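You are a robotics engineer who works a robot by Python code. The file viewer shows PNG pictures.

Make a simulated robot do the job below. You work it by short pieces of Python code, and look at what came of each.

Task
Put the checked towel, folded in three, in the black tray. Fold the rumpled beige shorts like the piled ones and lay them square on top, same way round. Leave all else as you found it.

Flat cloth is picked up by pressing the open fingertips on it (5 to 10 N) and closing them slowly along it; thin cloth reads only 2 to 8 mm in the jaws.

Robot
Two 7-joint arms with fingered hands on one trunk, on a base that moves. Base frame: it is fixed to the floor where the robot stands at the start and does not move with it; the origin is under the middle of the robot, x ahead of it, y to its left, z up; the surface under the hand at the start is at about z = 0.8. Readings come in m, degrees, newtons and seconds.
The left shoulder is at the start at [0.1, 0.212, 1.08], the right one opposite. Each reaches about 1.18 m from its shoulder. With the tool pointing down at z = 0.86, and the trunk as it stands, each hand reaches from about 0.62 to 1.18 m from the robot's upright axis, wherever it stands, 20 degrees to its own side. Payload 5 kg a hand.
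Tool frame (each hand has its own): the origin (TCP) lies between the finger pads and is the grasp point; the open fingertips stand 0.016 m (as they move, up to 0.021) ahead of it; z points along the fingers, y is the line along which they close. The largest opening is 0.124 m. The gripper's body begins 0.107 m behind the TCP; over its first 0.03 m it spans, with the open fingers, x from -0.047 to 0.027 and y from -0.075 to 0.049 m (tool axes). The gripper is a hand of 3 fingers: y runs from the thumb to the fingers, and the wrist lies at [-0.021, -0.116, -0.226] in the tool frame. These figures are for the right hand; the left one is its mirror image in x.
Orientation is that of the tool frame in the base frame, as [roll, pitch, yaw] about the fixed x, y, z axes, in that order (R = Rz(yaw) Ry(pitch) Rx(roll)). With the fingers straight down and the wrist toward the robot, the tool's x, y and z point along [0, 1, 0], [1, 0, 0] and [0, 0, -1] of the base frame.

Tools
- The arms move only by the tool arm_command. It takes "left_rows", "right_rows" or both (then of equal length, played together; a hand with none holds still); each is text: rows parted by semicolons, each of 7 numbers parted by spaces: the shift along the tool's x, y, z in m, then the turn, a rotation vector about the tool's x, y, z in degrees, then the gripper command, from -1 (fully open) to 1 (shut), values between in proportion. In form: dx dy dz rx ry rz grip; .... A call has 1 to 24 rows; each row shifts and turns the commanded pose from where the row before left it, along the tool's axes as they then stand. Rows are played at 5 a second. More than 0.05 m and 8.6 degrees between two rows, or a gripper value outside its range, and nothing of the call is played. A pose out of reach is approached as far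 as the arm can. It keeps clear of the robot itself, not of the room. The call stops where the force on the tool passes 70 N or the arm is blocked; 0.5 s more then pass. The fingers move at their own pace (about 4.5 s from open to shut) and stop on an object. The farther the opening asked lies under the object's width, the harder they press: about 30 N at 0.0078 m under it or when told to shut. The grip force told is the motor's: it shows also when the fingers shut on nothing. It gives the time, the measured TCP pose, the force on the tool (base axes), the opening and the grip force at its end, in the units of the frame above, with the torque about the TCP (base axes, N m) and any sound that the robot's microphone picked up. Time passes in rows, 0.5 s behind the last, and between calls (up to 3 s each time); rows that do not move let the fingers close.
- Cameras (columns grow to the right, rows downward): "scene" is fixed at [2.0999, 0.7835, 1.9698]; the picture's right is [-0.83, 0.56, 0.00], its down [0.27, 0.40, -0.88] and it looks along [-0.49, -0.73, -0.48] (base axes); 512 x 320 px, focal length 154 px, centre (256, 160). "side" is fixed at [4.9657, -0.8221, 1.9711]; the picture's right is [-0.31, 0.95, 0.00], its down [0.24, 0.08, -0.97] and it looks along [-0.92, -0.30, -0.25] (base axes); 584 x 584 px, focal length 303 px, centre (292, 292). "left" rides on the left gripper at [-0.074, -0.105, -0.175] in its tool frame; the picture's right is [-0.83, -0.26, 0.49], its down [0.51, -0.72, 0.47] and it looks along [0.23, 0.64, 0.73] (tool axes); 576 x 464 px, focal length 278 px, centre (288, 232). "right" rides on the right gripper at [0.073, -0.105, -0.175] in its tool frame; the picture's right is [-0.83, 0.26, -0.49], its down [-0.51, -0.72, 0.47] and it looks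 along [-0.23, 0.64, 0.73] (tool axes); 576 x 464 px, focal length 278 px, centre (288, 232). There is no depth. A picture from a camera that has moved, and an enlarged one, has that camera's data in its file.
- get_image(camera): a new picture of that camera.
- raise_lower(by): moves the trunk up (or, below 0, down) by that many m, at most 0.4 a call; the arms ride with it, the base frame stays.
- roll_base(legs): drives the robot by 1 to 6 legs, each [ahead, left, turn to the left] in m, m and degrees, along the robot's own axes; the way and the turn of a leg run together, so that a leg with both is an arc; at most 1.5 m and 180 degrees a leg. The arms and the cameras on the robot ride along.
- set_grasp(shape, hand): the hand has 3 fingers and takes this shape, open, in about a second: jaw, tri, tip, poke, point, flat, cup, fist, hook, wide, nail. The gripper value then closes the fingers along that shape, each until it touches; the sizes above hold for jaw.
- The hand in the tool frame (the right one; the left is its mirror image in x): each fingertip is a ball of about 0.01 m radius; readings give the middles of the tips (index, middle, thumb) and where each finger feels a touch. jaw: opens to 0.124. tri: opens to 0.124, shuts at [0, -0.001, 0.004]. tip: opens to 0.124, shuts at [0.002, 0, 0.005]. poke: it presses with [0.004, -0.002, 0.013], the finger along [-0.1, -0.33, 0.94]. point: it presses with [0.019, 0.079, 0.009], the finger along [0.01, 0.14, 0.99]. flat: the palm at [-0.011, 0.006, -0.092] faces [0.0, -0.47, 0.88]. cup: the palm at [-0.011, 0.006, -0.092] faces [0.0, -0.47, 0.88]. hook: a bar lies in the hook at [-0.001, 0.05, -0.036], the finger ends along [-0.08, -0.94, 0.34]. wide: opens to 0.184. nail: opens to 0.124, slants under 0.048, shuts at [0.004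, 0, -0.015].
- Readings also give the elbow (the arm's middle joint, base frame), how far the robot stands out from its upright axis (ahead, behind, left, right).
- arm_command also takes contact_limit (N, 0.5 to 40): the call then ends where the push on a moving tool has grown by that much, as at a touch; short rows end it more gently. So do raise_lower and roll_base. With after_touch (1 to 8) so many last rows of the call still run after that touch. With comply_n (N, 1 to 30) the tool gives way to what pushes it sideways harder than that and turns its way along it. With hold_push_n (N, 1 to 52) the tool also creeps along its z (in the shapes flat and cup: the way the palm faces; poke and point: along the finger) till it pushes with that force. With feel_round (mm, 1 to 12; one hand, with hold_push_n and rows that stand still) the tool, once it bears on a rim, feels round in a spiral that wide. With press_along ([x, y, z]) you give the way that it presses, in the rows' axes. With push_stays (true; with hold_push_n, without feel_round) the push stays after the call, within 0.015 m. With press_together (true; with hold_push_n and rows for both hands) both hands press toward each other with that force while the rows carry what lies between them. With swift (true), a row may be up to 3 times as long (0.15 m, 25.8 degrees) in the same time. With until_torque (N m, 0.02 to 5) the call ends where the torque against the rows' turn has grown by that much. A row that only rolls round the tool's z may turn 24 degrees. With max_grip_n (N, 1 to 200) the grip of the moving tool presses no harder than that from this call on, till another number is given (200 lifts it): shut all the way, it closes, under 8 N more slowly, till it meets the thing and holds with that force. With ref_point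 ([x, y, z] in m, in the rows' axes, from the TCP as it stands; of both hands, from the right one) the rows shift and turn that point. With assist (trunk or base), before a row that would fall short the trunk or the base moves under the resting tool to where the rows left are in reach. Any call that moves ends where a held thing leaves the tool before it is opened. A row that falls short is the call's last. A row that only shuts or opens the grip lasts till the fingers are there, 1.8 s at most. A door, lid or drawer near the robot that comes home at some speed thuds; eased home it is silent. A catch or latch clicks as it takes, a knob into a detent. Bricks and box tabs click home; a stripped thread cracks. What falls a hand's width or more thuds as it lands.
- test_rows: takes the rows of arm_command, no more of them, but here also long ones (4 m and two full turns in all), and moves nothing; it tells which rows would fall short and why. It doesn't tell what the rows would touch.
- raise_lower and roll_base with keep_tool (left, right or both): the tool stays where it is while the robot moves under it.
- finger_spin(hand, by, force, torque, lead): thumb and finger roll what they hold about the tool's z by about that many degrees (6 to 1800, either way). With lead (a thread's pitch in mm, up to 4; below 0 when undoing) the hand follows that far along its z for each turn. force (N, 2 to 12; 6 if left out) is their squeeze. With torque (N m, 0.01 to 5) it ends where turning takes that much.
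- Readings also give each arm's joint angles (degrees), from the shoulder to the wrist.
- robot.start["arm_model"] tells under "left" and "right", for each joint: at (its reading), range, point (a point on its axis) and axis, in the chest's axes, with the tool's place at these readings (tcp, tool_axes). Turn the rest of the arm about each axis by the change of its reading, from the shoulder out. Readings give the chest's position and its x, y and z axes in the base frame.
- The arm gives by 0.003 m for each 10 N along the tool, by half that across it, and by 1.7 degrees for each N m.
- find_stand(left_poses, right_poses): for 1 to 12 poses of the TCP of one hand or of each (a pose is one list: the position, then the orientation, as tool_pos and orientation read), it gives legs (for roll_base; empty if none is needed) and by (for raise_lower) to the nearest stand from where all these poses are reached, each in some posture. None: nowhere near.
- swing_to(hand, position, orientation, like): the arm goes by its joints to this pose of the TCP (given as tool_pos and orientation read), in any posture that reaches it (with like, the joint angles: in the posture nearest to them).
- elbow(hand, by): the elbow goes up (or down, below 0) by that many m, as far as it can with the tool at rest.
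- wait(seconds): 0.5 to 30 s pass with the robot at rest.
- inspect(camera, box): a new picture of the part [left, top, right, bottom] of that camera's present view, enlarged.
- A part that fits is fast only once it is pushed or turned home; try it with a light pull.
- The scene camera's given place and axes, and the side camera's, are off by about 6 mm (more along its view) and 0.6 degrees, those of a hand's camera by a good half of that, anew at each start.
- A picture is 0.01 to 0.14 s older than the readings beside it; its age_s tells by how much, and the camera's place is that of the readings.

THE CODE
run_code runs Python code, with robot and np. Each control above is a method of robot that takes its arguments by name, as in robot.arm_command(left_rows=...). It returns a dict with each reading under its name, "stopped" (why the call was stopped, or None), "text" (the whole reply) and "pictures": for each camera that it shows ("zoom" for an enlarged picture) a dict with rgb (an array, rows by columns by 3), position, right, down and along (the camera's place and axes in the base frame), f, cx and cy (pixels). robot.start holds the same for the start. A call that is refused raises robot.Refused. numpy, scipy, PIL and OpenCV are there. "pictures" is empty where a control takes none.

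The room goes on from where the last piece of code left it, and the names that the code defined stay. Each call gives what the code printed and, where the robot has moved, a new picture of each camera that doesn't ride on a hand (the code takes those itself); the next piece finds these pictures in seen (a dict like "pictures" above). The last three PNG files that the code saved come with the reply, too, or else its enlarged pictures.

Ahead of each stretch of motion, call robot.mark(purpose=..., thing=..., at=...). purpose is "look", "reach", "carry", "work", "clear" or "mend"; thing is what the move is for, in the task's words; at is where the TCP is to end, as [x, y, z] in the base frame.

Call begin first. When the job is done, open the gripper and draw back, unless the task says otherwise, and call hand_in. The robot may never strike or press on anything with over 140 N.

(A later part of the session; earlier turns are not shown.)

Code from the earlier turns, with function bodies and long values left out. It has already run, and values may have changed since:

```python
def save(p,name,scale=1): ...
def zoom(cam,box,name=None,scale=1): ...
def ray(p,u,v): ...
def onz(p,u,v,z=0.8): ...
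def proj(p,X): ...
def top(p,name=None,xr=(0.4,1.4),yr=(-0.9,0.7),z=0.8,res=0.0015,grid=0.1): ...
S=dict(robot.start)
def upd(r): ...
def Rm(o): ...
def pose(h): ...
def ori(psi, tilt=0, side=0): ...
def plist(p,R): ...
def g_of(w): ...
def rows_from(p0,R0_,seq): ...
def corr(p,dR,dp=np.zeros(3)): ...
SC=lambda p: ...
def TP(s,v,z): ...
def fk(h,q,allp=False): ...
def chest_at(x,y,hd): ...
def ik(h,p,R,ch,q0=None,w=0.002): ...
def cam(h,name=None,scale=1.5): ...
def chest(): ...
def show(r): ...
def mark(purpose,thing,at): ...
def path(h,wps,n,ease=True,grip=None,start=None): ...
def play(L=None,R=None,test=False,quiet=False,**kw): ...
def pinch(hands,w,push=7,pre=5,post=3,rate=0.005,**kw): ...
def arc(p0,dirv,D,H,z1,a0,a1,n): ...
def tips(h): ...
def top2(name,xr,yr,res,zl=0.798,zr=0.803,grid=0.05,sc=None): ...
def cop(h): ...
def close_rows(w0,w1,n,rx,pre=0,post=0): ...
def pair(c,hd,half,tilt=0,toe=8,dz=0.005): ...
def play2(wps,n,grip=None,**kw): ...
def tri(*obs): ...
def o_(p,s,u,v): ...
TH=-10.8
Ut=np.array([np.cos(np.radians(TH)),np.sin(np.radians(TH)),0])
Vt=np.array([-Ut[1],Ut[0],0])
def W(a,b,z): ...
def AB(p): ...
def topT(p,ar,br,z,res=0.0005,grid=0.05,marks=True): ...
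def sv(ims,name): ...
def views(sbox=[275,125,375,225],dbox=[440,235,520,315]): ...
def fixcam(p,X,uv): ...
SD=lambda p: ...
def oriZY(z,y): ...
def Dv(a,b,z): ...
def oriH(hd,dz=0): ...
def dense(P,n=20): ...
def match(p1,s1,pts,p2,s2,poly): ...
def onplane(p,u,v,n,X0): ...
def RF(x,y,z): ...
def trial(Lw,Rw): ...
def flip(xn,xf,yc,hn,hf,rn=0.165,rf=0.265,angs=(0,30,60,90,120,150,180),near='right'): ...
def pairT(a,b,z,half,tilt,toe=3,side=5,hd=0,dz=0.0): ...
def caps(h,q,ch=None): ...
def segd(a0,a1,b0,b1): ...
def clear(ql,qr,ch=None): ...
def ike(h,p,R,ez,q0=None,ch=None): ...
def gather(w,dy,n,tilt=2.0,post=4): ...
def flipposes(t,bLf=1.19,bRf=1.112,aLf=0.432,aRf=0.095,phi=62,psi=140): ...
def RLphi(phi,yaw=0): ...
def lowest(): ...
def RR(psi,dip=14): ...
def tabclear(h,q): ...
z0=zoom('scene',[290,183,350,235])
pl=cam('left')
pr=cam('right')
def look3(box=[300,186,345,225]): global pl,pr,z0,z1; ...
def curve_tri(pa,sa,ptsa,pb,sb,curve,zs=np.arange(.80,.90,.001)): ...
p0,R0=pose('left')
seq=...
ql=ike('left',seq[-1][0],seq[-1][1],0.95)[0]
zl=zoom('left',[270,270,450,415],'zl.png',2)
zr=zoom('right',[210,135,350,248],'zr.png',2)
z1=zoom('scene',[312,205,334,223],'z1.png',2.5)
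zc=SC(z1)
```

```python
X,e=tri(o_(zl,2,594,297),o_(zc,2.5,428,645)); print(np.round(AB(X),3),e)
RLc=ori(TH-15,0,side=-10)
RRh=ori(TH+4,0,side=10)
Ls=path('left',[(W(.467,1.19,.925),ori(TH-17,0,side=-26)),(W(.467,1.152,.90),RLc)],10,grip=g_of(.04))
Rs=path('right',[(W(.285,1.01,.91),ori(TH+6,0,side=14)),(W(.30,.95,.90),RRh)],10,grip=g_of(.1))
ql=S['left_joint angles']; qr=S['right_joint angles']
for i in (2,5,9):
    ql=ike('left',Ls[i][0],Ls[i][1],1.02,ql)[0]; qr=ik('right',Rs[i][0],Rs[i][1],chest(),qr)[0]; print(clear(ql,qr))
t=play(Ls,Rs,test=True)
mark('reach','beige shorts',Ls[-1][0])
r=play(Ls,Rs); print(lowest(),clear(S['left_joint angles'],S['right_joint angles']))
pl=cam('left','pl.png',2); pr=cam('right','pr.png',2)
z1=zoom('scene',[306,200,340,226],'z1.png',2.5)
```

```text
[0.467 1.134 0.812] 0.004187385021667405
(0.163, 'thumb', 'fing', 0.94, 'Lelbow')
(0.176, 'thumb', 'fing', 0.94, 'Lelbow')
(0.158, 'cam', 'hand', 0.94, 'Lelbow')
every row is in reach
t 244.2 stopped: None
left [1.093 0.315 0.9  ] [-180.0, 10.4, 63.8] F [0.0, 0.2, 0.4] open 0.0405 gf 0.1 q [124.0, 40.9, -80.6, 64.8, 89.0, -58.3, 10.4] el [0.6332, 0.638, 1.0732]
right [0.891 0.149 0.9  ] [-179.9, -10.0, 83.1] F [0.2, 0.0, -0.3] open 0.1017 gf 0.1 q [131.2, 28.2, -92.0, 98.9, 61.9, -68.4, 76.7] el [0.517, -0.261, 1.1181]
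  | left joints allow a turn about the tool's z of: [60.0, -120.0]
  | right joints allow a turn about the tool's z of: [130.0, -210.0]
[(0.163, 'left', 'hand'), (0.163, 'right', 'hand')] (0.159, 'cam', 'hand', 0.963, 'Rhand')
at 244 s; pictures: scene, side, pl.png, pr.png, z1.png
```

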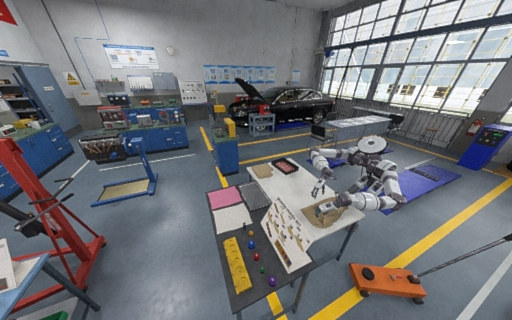

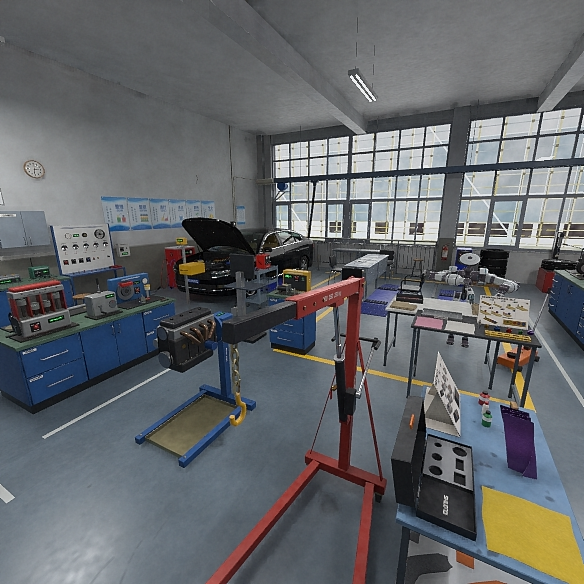

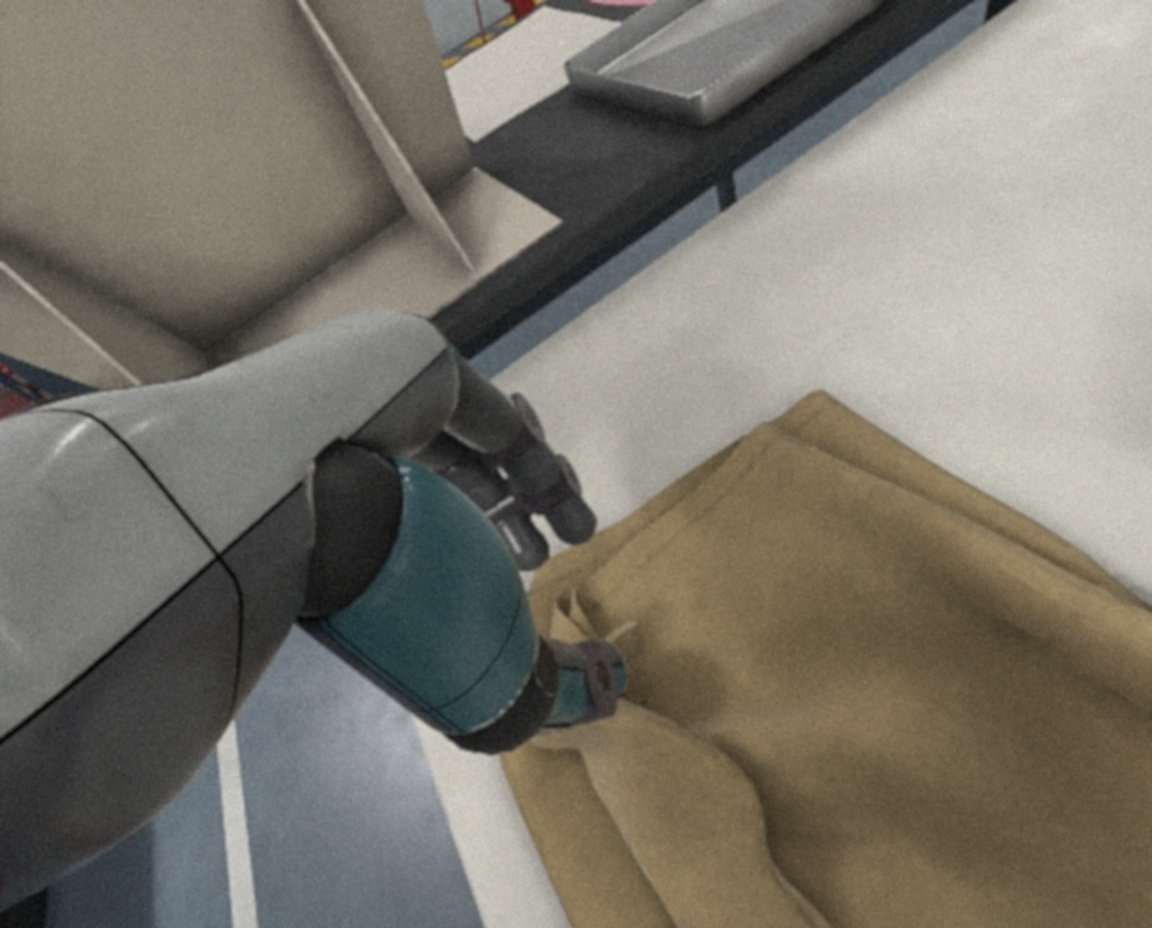

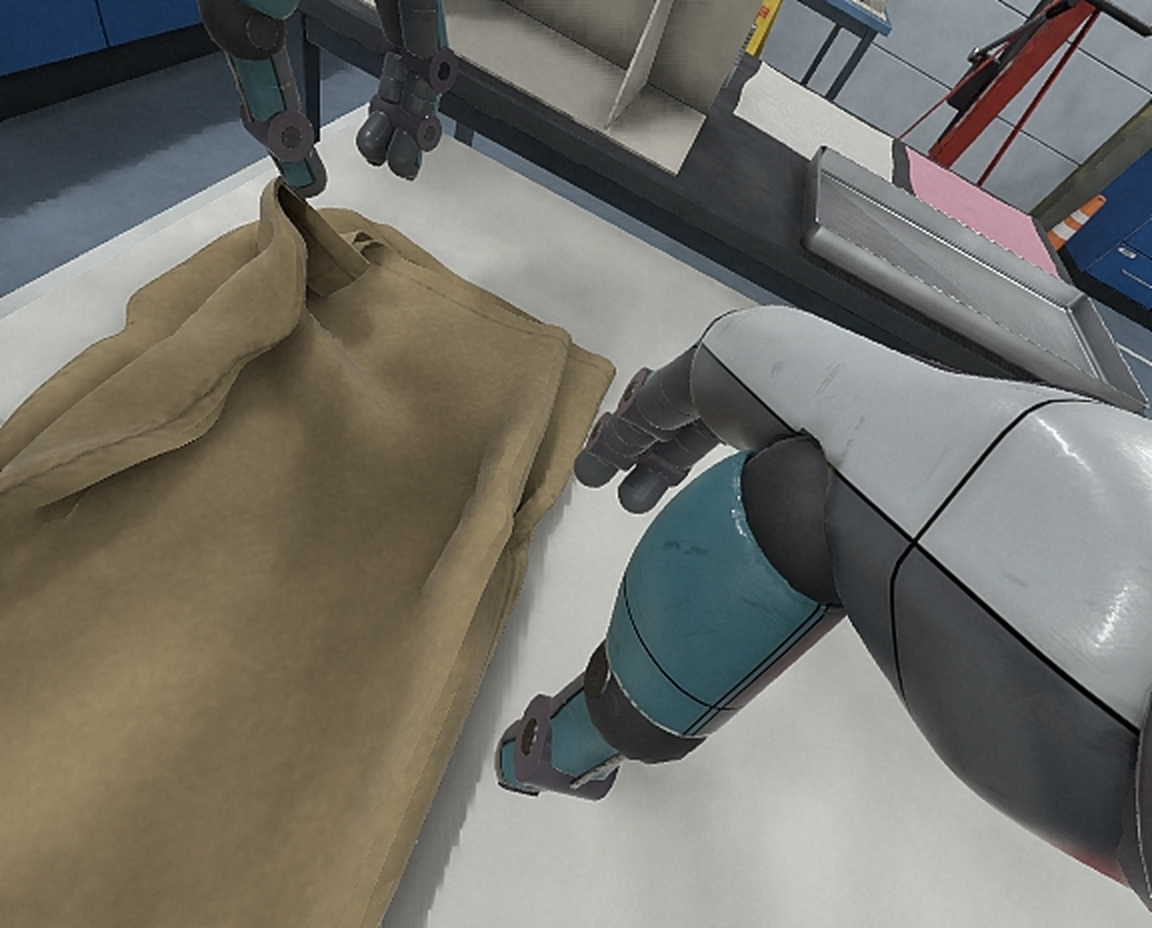

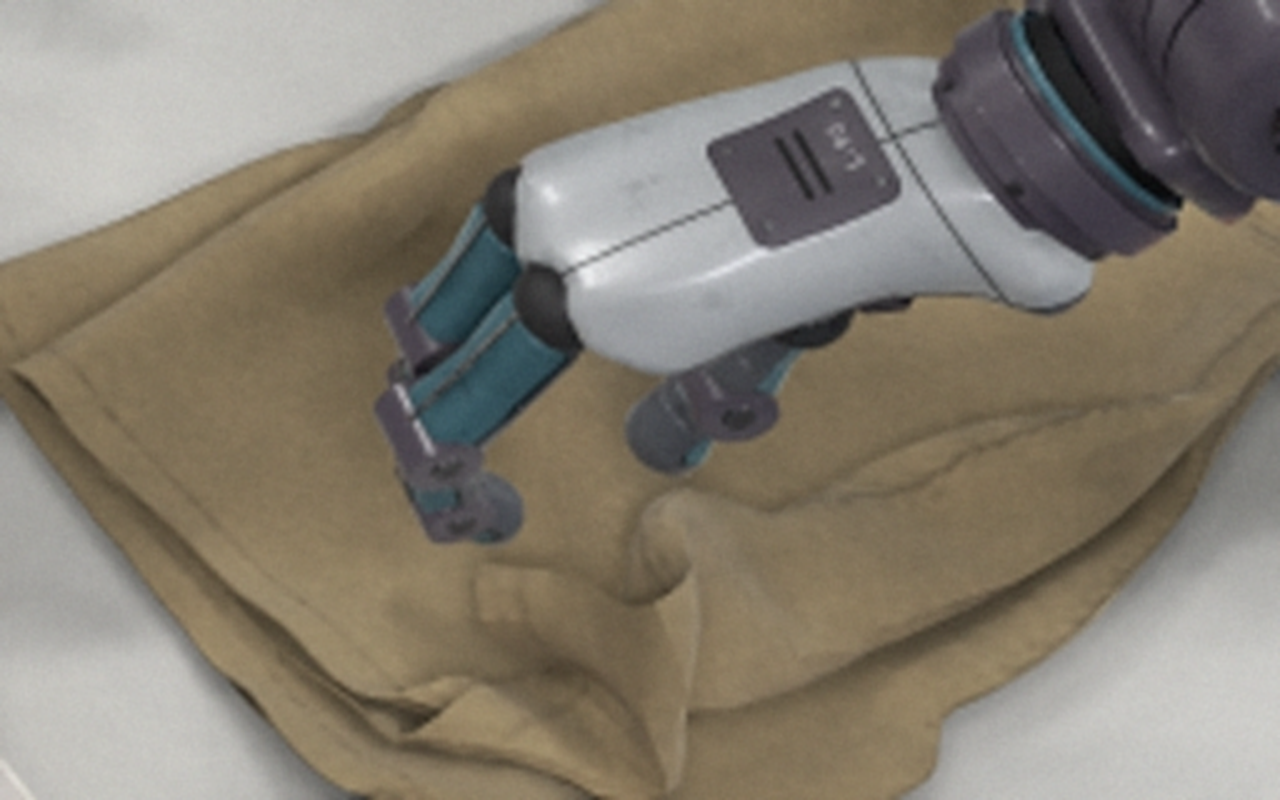

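```python
zc=SC(z1)
for n,ob in [('corner',[o_(pl,2,637,622),o_(pr,2,370,265),o_(zc,2.5,480,563)]),('bottom',[o_(pr,2,325,296),o_(zc,2.5,480,618)]),('apex',[o_(pr,2,280,177),o_(zc,2.5,655,600)]),('bend',[o_(pr,2,300,315),o_(zc,2.5,668,493)]),('kink1',[o_(pl,2,556,594),o_(pr,2,362,231)])]:
    X,e=tri(*ob); print(n,np.round(AB(X),3),round(e,4))
print(np.round([AB(p) for p in tips('left')],3))
```

```text
corner [0.469 1.14  0.835] 0.0051
bottom [0.46  1.151 0.811] 0.0152
apex [0.463 1.193 0.873] 0.0057
bend [0.404 1.144 0.839] 0.0029
kink1 [0.502 1.167 0.834] 0.0023
[[0.493 1.134 0.898]
 [0.499 1.158 0.893]
 [0.437 1.16  0.897]]
at 244 s; pictures: none, as the robot has not moved
```

```python
RLc=ori(TH-5,0,side=-5)
pc=W(.465,1.15,.834)
seq=path('left',[(W(.465,1.148,.865),RLc),(pc,RLc)],8,grip=g_of(.03))
seq+=[(pc,RLc,g_of(x)) for x in (.022,.014,.006)]+[(pc,RLc,1)]*3
mark('reach','beige shorts',pc)
r=play(seq,None)
zr=zoom('right',[60,40,300,233],'zr.png',2)
zl=zoom('left',[220,220,420,381],'zl.png',1.5)
```

```text
t 248.0 stopped: None
left [1.092 0.314 0.834] [179.8, 4.8, 74.2] F [-0.1, 0.0, 0.5] open 0.0065 gf 30.0 q [122.8, 41.5, -86.9, 71.1, 73.9, -54.5, 30.3] el [0.6299, 0.6421, 1.06]
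right [0.891 0.149 0.9  ] [-179.9, -10.0, 83.1] F [0.4, -0.1, -0.1] open 0.1017 gf 0.1 q [131.3, 28.2, -91.9, 98.9, 62.0, -68.4, 76.6] el [0.517, -0.261, 1.1181]
  | left_mean force: [-0.16, 0.04, 0.33]
  | right_mean force: [0.27, -0.17, -0.12]
  | left joints allow a turn about the tool's z of: [70.0, -110.0]
at 248 s; pictures: scene, side, zr.png, zl.png
```

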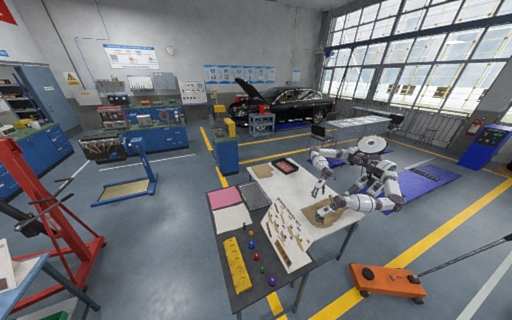

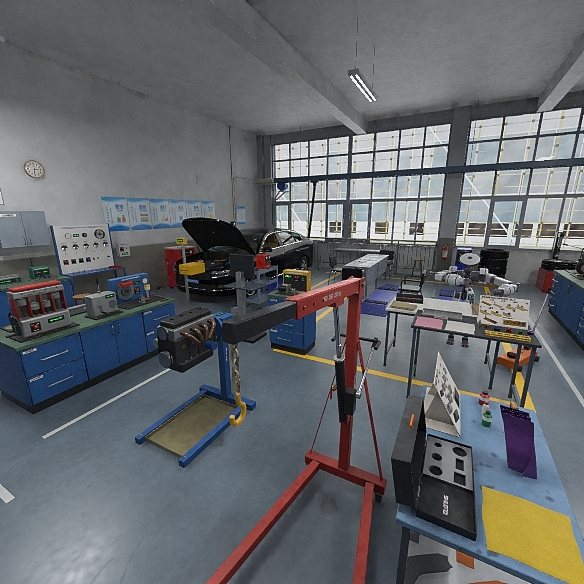

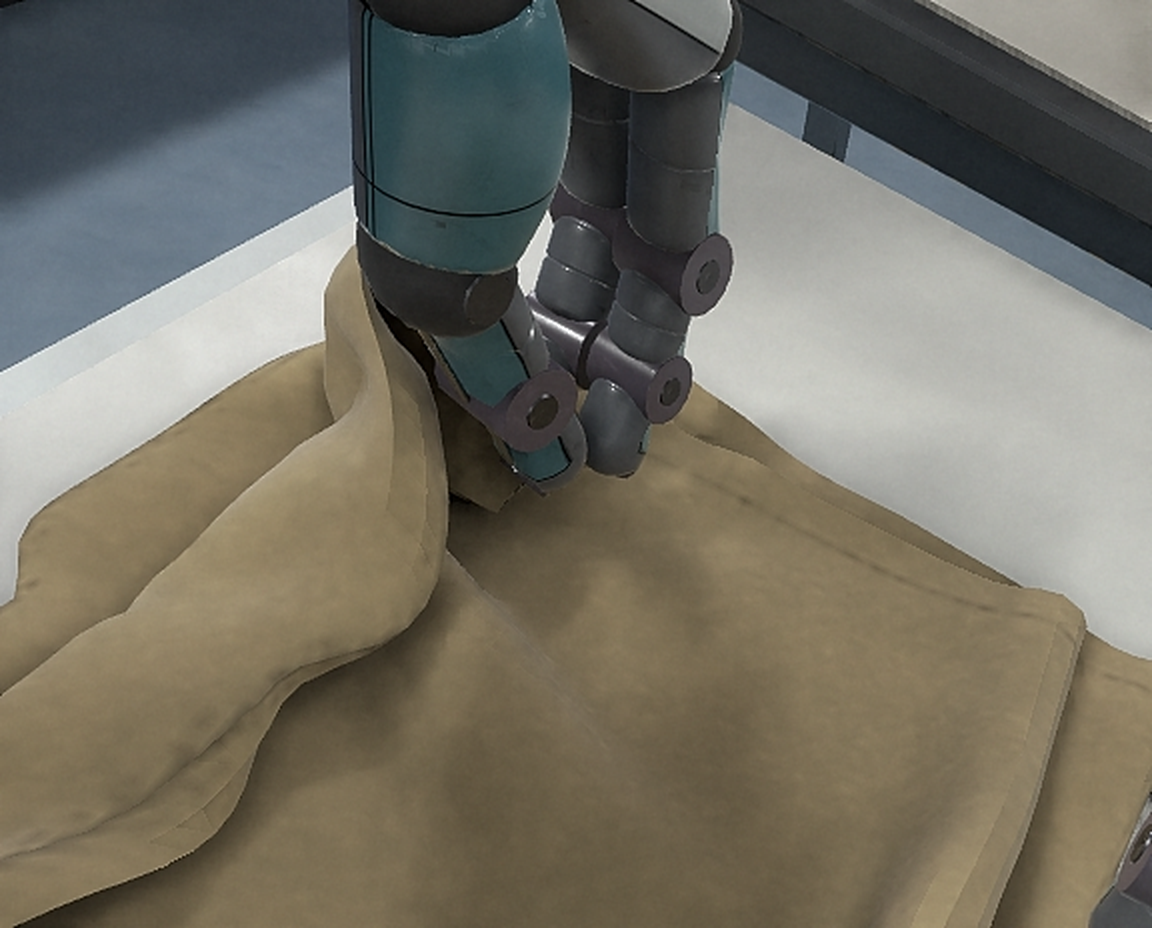

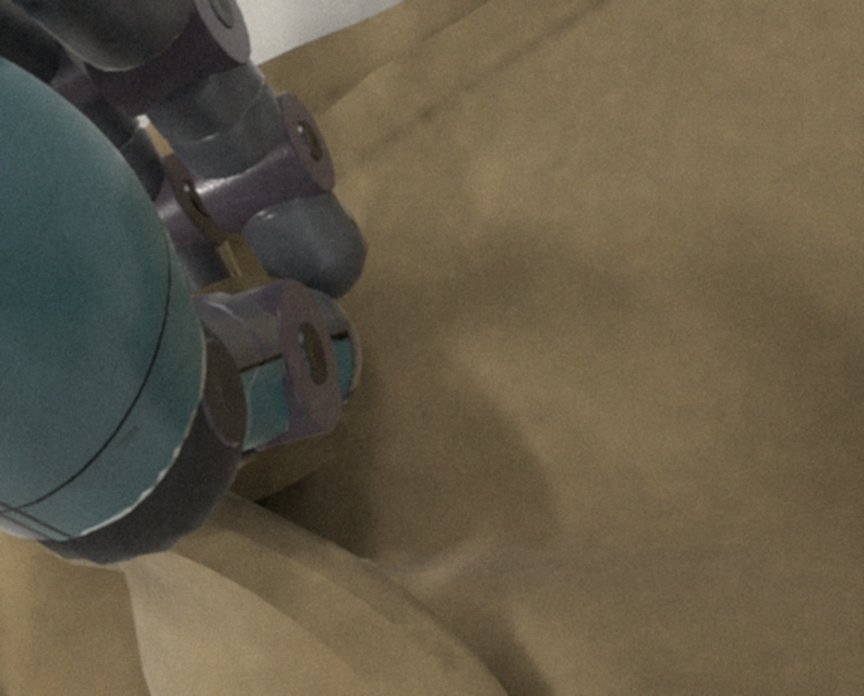

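```python
seq=path('left',[(W(.472,1.158,.87),RLc),(W(.497,1.195,.892),ori(TH,0,side=-12)),(W(.522,1.24,.868),ori(TH+3,0,side=-20))],12,grip=1)
mark('work','beige shorts',seq[-1][0])
r=play(seq,None)
look3([300,190,345,229])
```

```text
t 251.1 stopped: None
left [1.164 0.392 0.868] [179.9, 19.9, 82.3] F [-0.7, 0.3, 0.4] open 0.0044 gf 29.6 q [121.4, 39.6, -79.0, 50.5, 91.1, -52.9, 17.1] el [0.637, 0.628, 1.0511]
right [0.891 0.149 0.9  ] [180.0, -10.0, 83.1] F [0.1, 0.2, -0.1] open 0.1017 gf 0.1 q [132.2, 28.2, -92.5, 99.0, 62.5, -68.1, 76.9] el [0.5168, -0.2609, 1.1209]
  | left joints allow a turn about the tool's z of: [40.0, -80.0]
at 251 s; pictures: scene, side, z1.png, t.png, h.png
```

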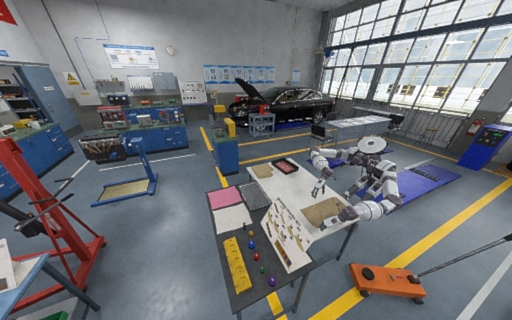

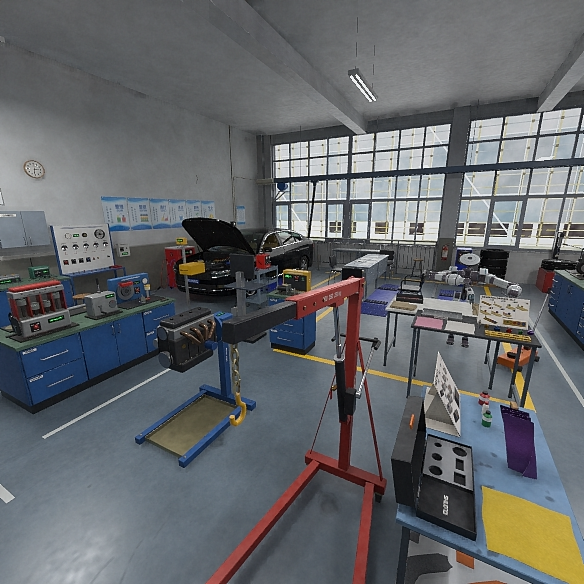

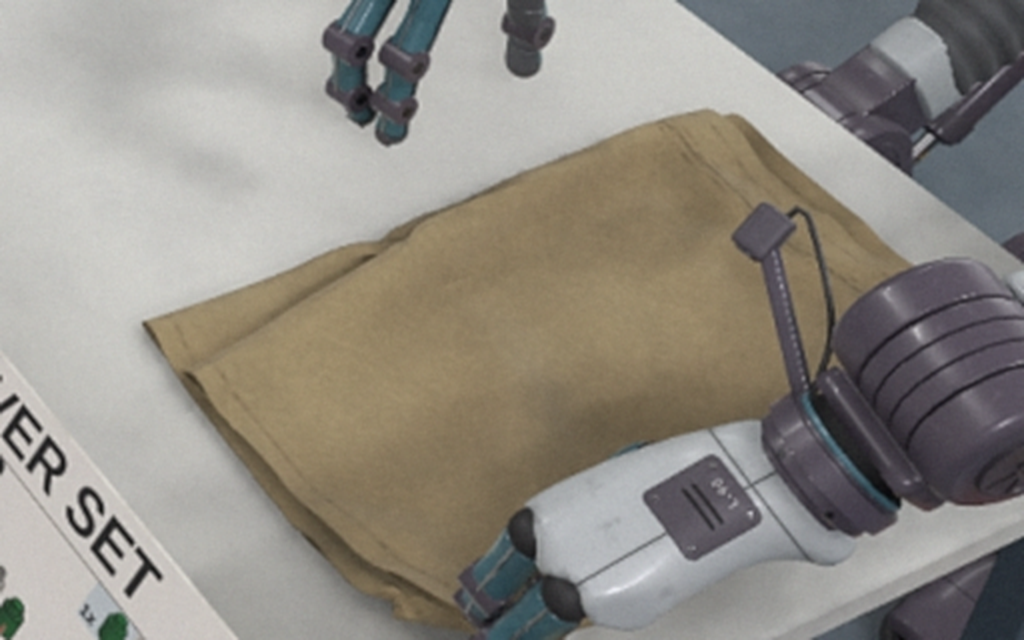

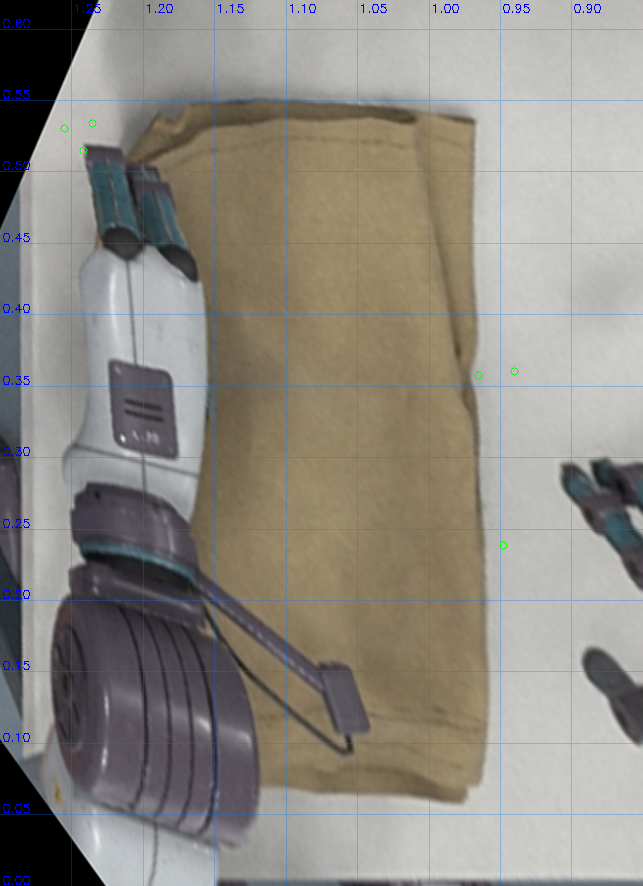

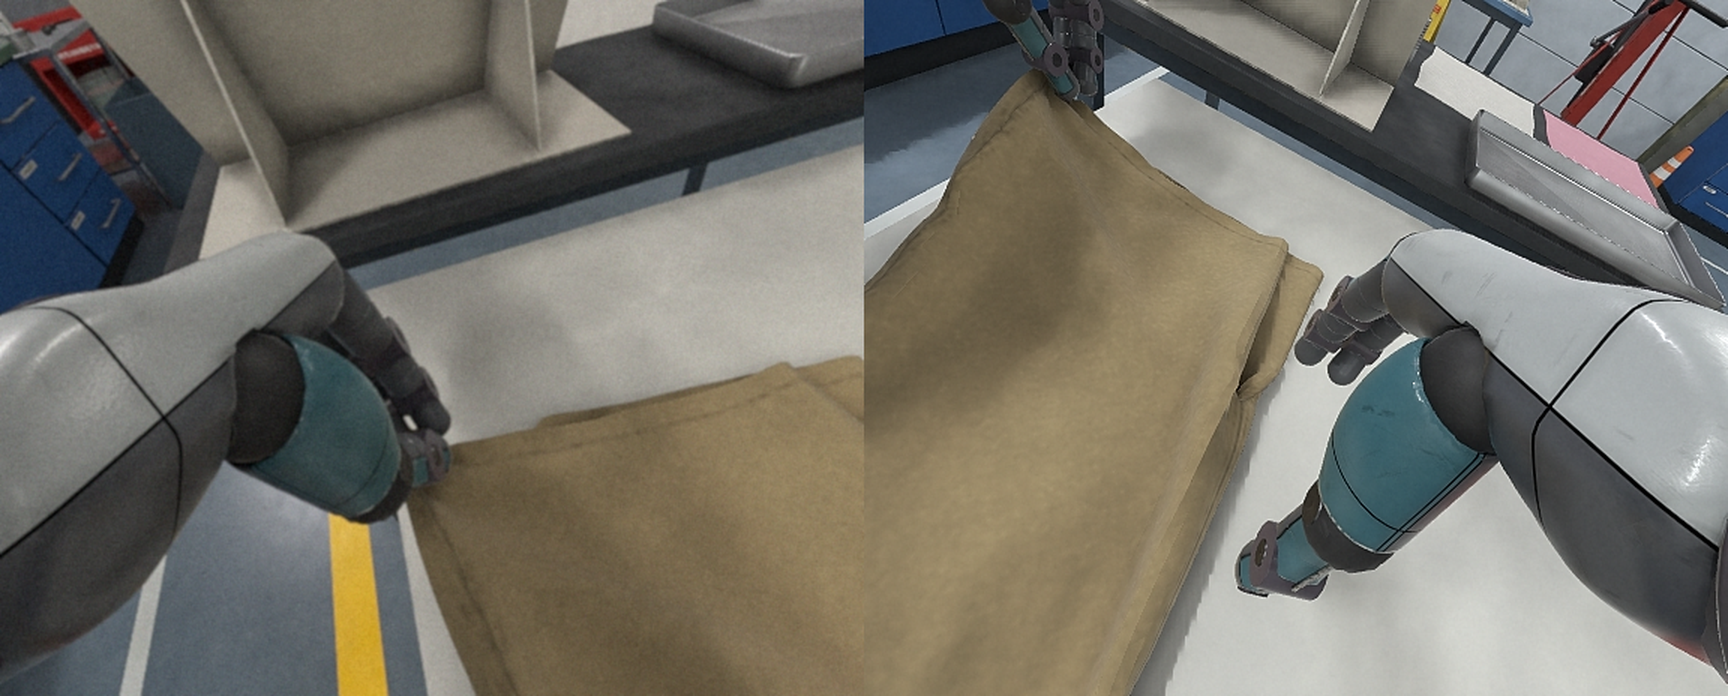

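```python
p0,R0=pose('left')
pe=W(.526,1.243,.832)
seq=path('left',[(pe,R0)],5,grip=1)
seq+=[(pe+Ut*0.002*i+Vt*0.002*i,R0,g_of(x)) for i,x in enumerate((.008,.016,.024,.03,.034))]
seq+=path('left',[(W(.54,1.265,.862),R0),(W(.47,1.275,.915),ori(TH,0,side=-18)),(W(.36,1.27,.925),ori(TH-3,0,side=-15))],12,grip=g_of(.1),start=(seq[-1][0],R0))
for i in range(10,13): seq[i]=(seq[i][0],seq[i][1],g_of(.04))
mark('clear','beige shorts',seq[-1][0])
r=play(seq,None)
look3([300,190,345,229])
```

```text
t 256.1 stopped: None
left [1.01  0.451 0.926] [-179.9, 14.8, 76.2] F [-0.1, 0.4, 0.5] open 0.0986 gf 0.0 q [124.7, 60.9, -80.3, 84.8, 87.0, -58.7, 25.9] el [0.5349, 0.7719, 1.0779]
right [0.891 0.149 0.9  ] [-179.9, -10.1, 83.1] F [0.4, -0.1, -0.2] open 0.1017 gf 0.0 q [132.1, 28.2, -92.6, 99.0, 62.4, -68.0, 76.9] el [0.5168, -0.2609, 1.1209]
  | left joints allow a turn about the tool's z of: [110.0, -150.0]
at 256 s; pictures: scene, side, z1.png, t.png, h.png
```

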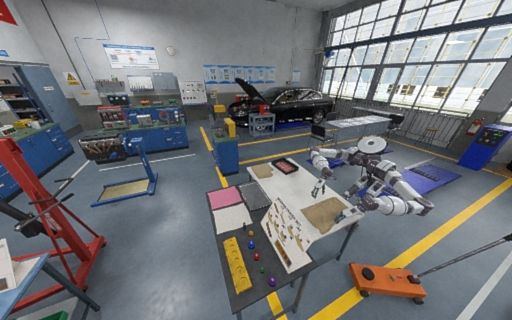

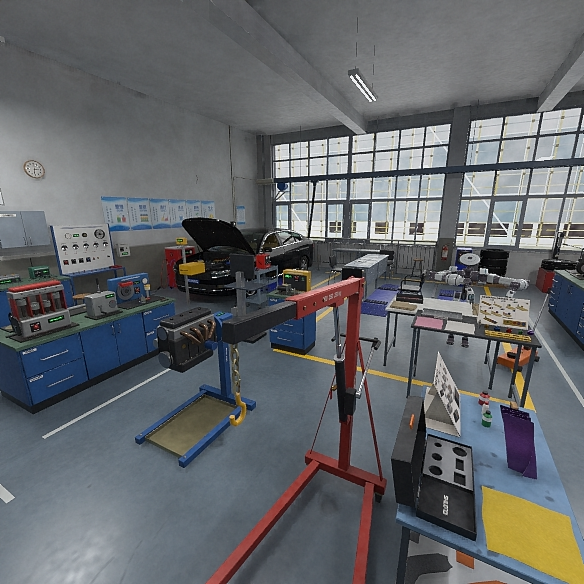

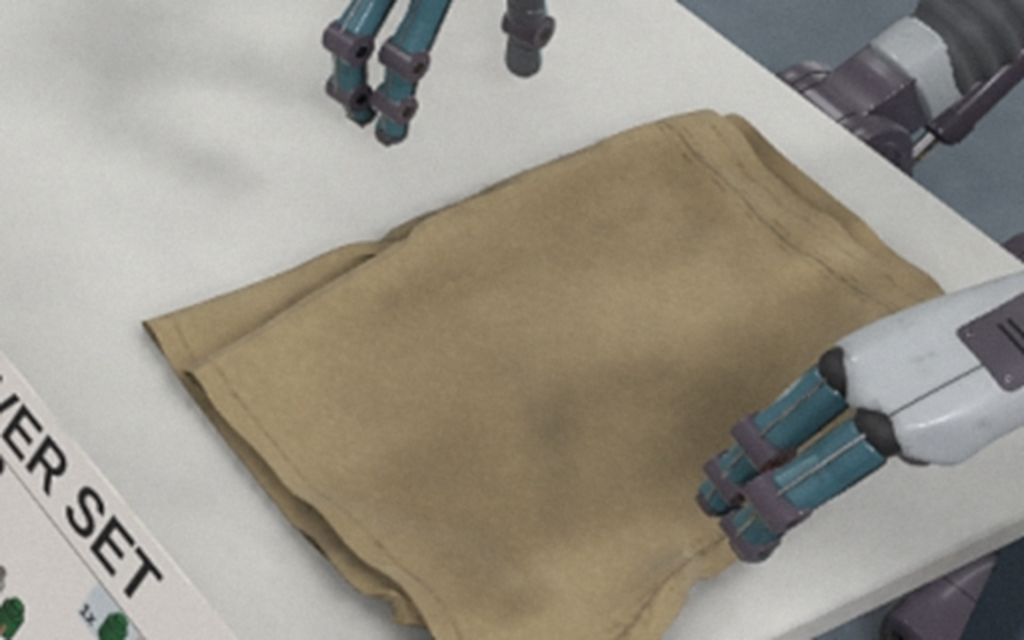

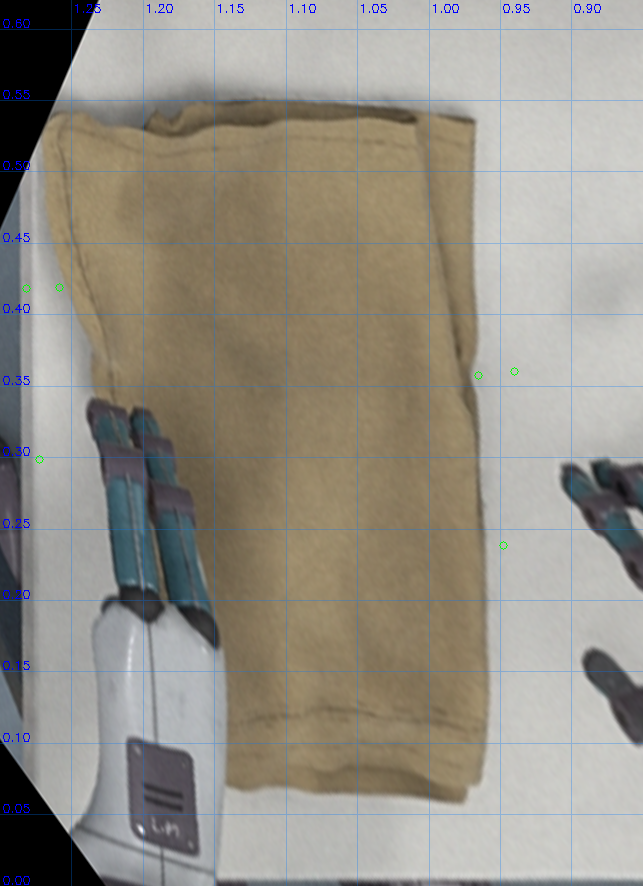

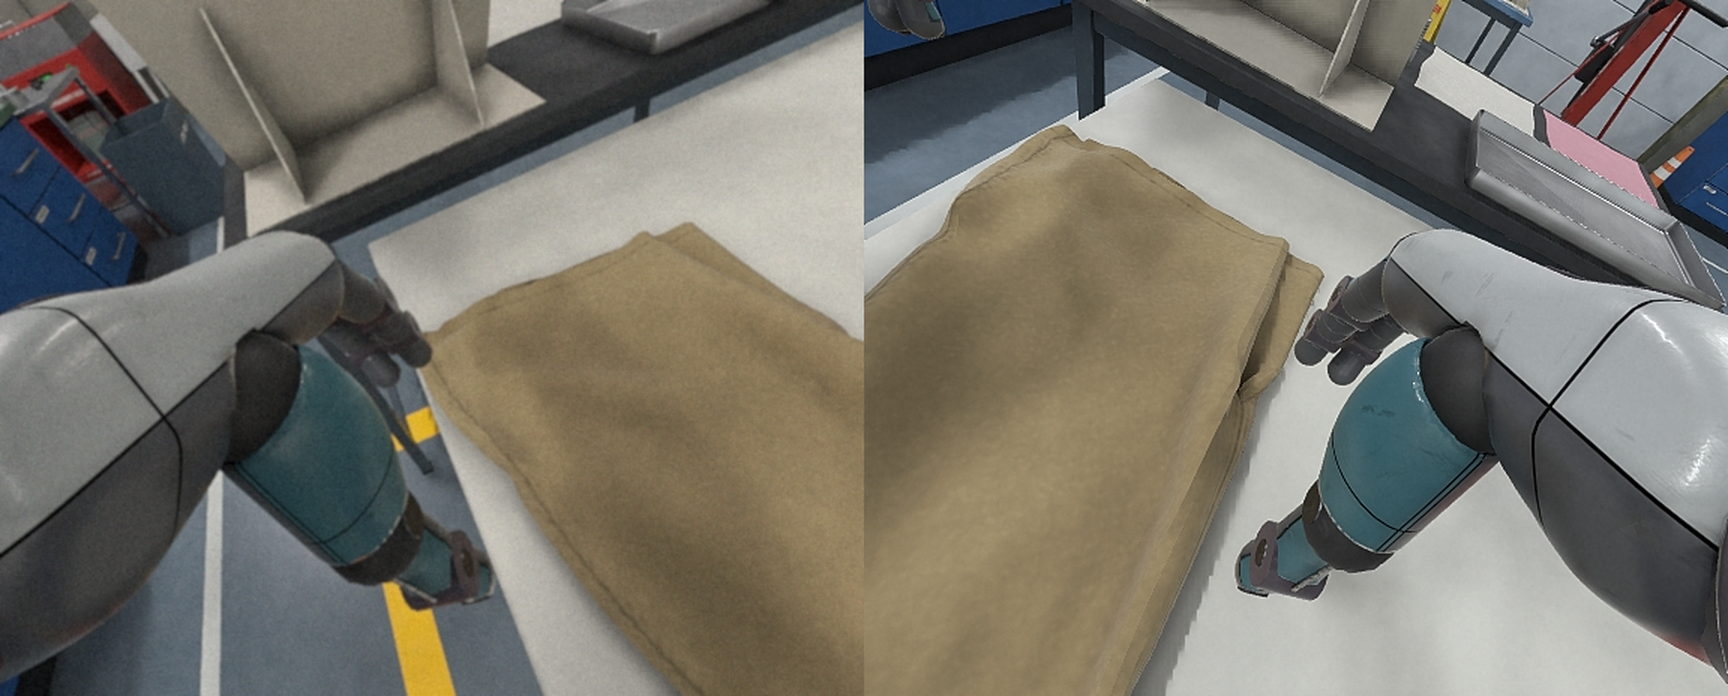

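```python
z1=zoom('scene',[314,208,344,230],'z1.png',2.5)
zl=zoom('left',[250,200,530,425],'zl.png',2)
sv([topT(pl,(0.0,0.6),(0.92,1.3),0.81,res=0.0007),topT(pr,(0.0,0.6),(0.92,1.3),0.81,res=0.0007),topT(SC(z0),(0.0,0.6),(0.92,1.3),0.81,res=0.0007)],'t.png')
```

```text
at 256 s; pictures: z1.png, zl.png, t.png
```

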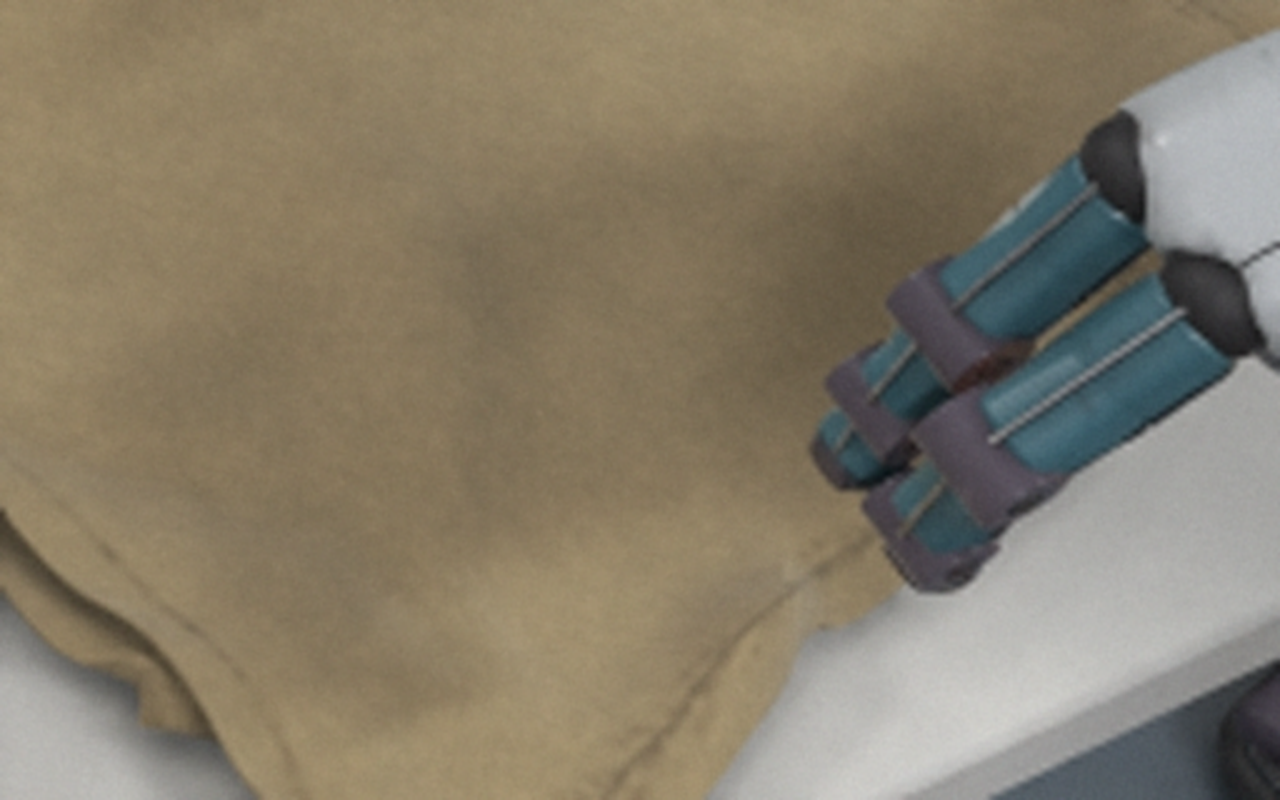

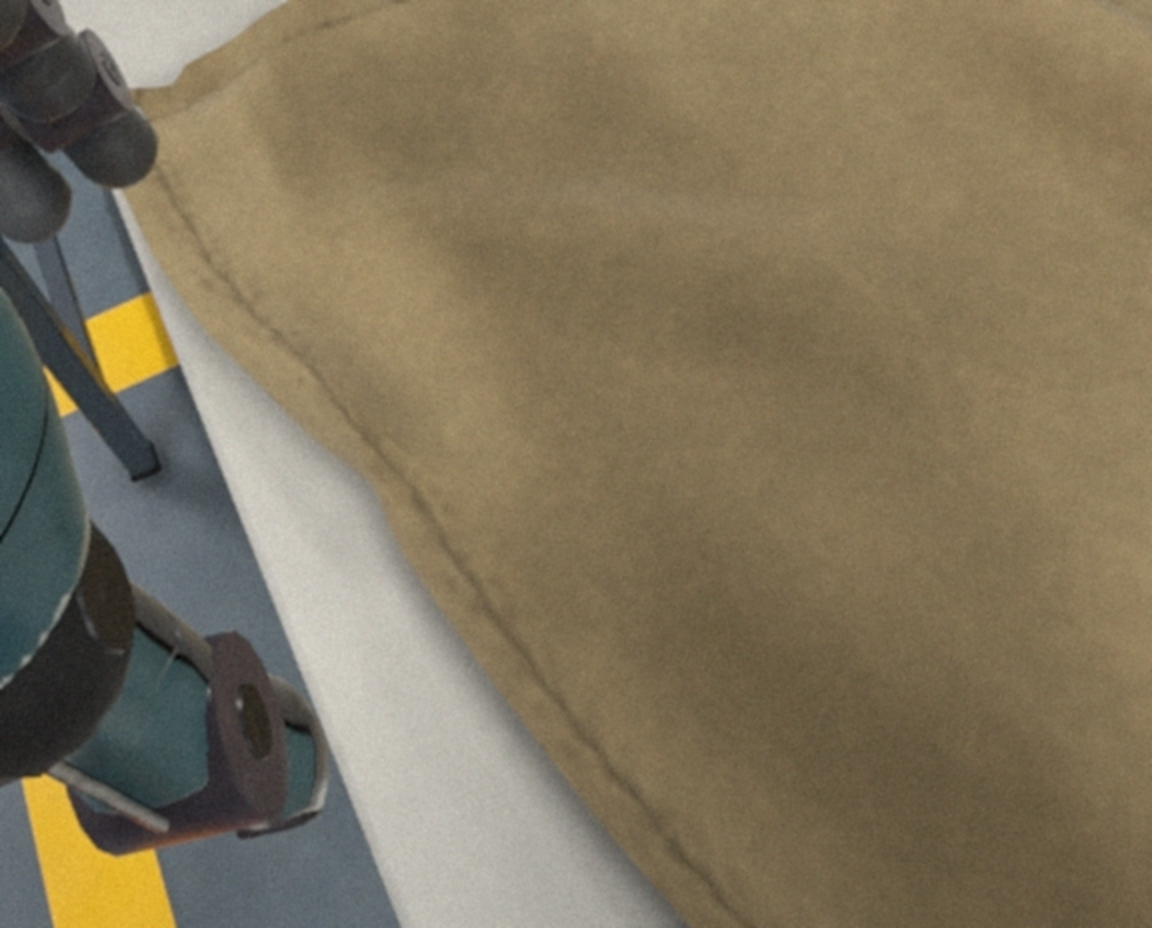

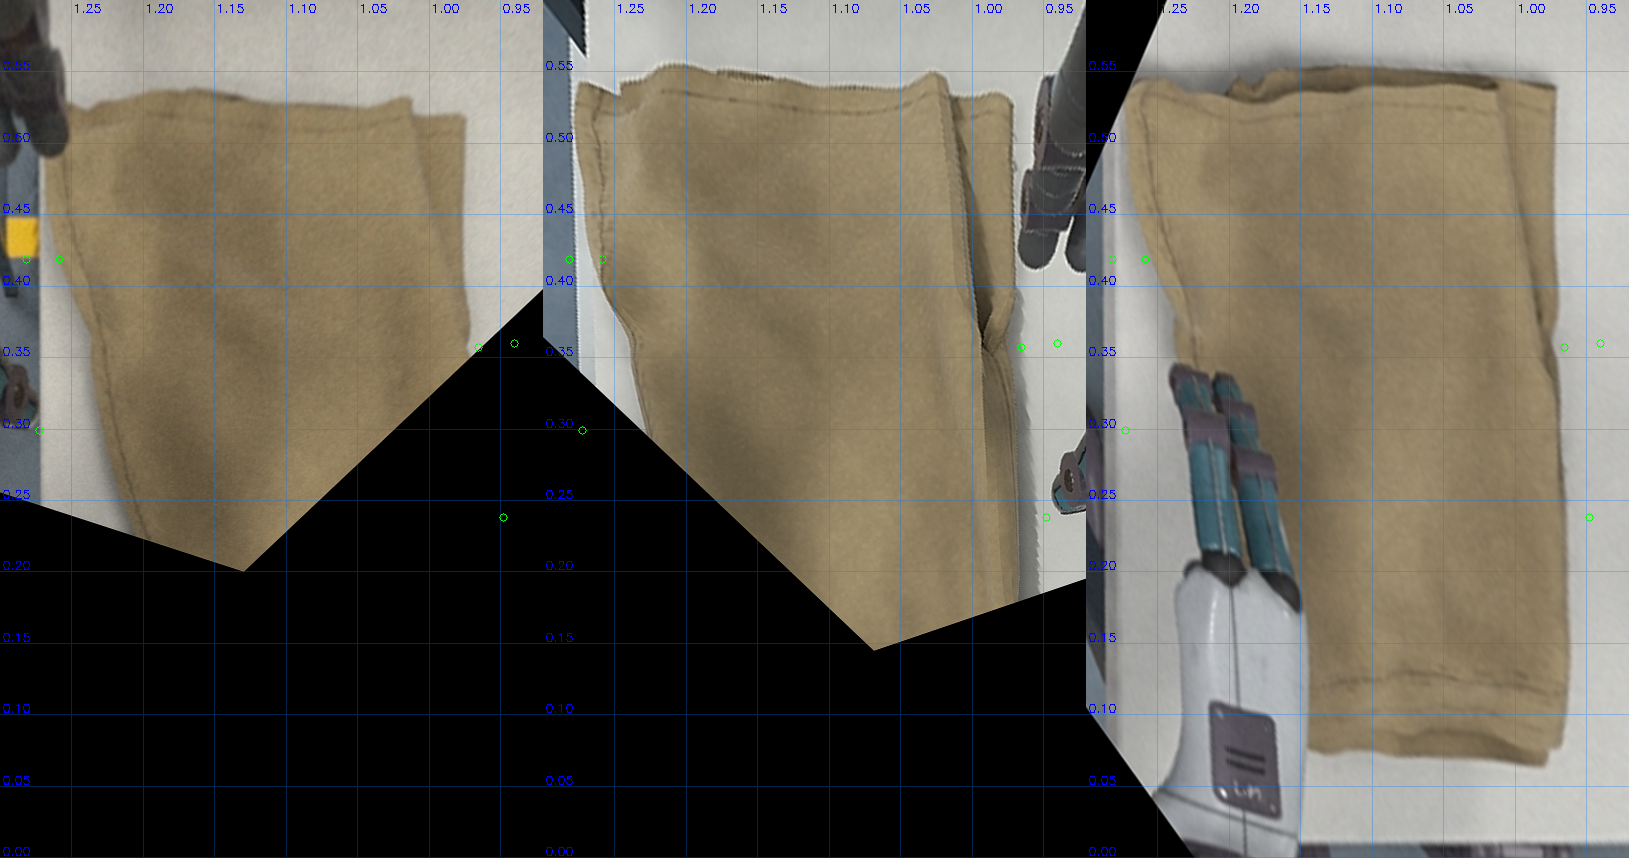

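```python
print({k:S[k] for k in S if k.startswith(('chest','stands','trunk','robot'))})
for half,toe,side in [(.091,3,5),(.091,8,0),(.091,6,3),(.091,0,8),(.091,5,6)]:
    L,R=pairT(.345,1.099,.83,half,0.5,toe=toe,side=side,hd=1)
    for ez in (1.06,):
        ql=ike('left',*L,ez)[0]; qr=ike('right',*R,1.09)[0]
        print(half,toe,side,clear(ql,qr),np.round(ql),np.round(qr))
ch0=chest()
for ab in (-.44,-.42):
  ch=(ch0[0]+Ut*(ab+.533)+Vt*(.2-.882),ch0[1])
  for a,z,tilt in [(.42,1.08,0),(.55,.95,0),(.655,.865,10),(.655,.865,0),(.655,.865,-10),(.69,.865,10),(.69,.865,0),(.69,.865,20)]:
    L,R=pairT(a,.2,z,.091,tilt,toe=5,side=5,hd=2)
    o=ik('left',*L,ch,[125,25,-90,70,70,-55,40]); o2=ik('right',*R,ch,[125,25,-90,70,70,-55,40])
    print(ab,a,z,tilt,round(o[1],4),round(o[2],1),np.round(o[0]),round(o2[1],4),clear(o[0],o2[0],ch)[:3])
```

```text
{'trunk travel left (down, up)': [-0.269, 0.295], 'robot x, y, heading': [0.061, 0.237, -10.6], 'stands out': [0.98, 0.3, 0.69, 0.48], 'chest position': [0.1469, 0.2222, 1.0917], 'chest axes': [[0.7903, -0.1488, -0.5943], [0.1849, 0.9828, -0.0001], [0.5841, -0.1098, 0.8042]]}
0.091 3 5 (0.028, 'cam', 'cam', 0.895, 'Rhand') [122.  57. -88.  95.  66. -57.  44.] [128.  18. -96.  86.  57. -67.  75.]
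0.091 8 0 (0.017, 'cam', 'cam', 0.895, 'Rhand') [122.  56. -87.  95.  65. -58.  38.] [128.  16. -95.  85.  58. -68.  68.]
0.091 6 3 (0.027, 'cam', 'cam', 0.895, 'Rhand') [122.  57. -87.  95.  67. -57.  40.] [128.  17. -96.  86.  58. -67.  71.]
0.091 0 8 (0.036, 'cam', 'cam', 0.894, 'Rhand') [122.  58. -88.  96.  67. -56.  48.] [128.  18. -96.  87.  57. -66.  80.]
0.091 5 6 (0.042, 'cam', 'cam', 0.894, 'Rhand') [122.  58. -88.  95.  69. -55.  41.] [128.  18. -96.  86.  58. -65.  73.]
-0.44 0.42 1.08 0 0.0 0.0 [133.  37. -72.  94.  70. -85.  54.] 0.0 (0.036, 'cam', 'cam')
-0.44 0.55 0.95 0 0.0 0.0 [122.  28. -70.  74.  60. -75.  42.] 0.0 (0.036, 'cam', 'cam')
-0.44 0.655 0.865 10 0.0 0.0 [115.  20. -67.  57.  48. -57.  37.] 0.0 (0.037, 'cam', 'cam')
-0.44 0.655 0.865 0 0.0 0.0 [118.  14. -65.  45.  56. -64.  27.] 0.0 (0.036, 'cam', 'cam')
-0.44 0.655 0.865 -10 0.0001 0.0 [124.   3. -62.  19.  62. -69.  12.] 0.003 (0.033, 'cam', 'cam')
-0.44 0.69 0.865 10 0.0 0.0 [116.  15. -63.  46.  49. -55.  30.] 0.0 (0.037, 'cam', 'cam')
-0.44 0.69 0.865 0 0.0 0.0 [121.   6. -61.  25.  57. -60.  16.] 0.0001 (0.036, 'cam', 'cam')
-0.44 0.69 0.865 20 0.0 0.0 [112.  19. -65.  56.  38. -48.  42.] 0.0 (0.037, 'cam', 'cam')
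-0.42 0.42 1.08 0 0.0 0.0 [134.  38. -73.  97.  70. -86.  56.] 0.0 (0.036, 'cam', 'cam')
-0.42 0.55 0.95 0 0.0 0.0 [122.  30. -70.  78.  60. -76.  45.] 0.0 (0.036, 'cam', 'cam')
-0.42 0.655 0.865 10 0.0 0.0 [112.  22. -62.  63.  44. -61.  38.] 0.0 (0.037, 'cam', 'cam')
-0.42 0.655 0.865 0 0.0 0.0 [117.  17. -65.  52.  55. -66.  30.] 0.0 (0.036, 'cam', 'cam')
-0.42 0.655 0.865 -10 0.0 0.0 [121.  10. -66.  35.  64. -71.  20.] 0.0 (0.033, 'cam', 'cam')
-0.42 0.69 0.865 10 0.0 0.0 [115.  18. -66.  53.  49. -56.  34.] 0.0 (0.037, 'cam', 'cam')
-0.42 0.69 0.865 0 0.0 0.0 [119.  12. -65.  38.  58. -62.  23.] 0.0 (0.036, 'cam', 'cam')
-0.42 0.69 0.865 20 0.0 0.0 [109.  21. -61.  62.  35. -52.  42.] 0.0 (0.037, 'cam', 'cam')
at 256 s; pictures: none, as the robot has not moved
```

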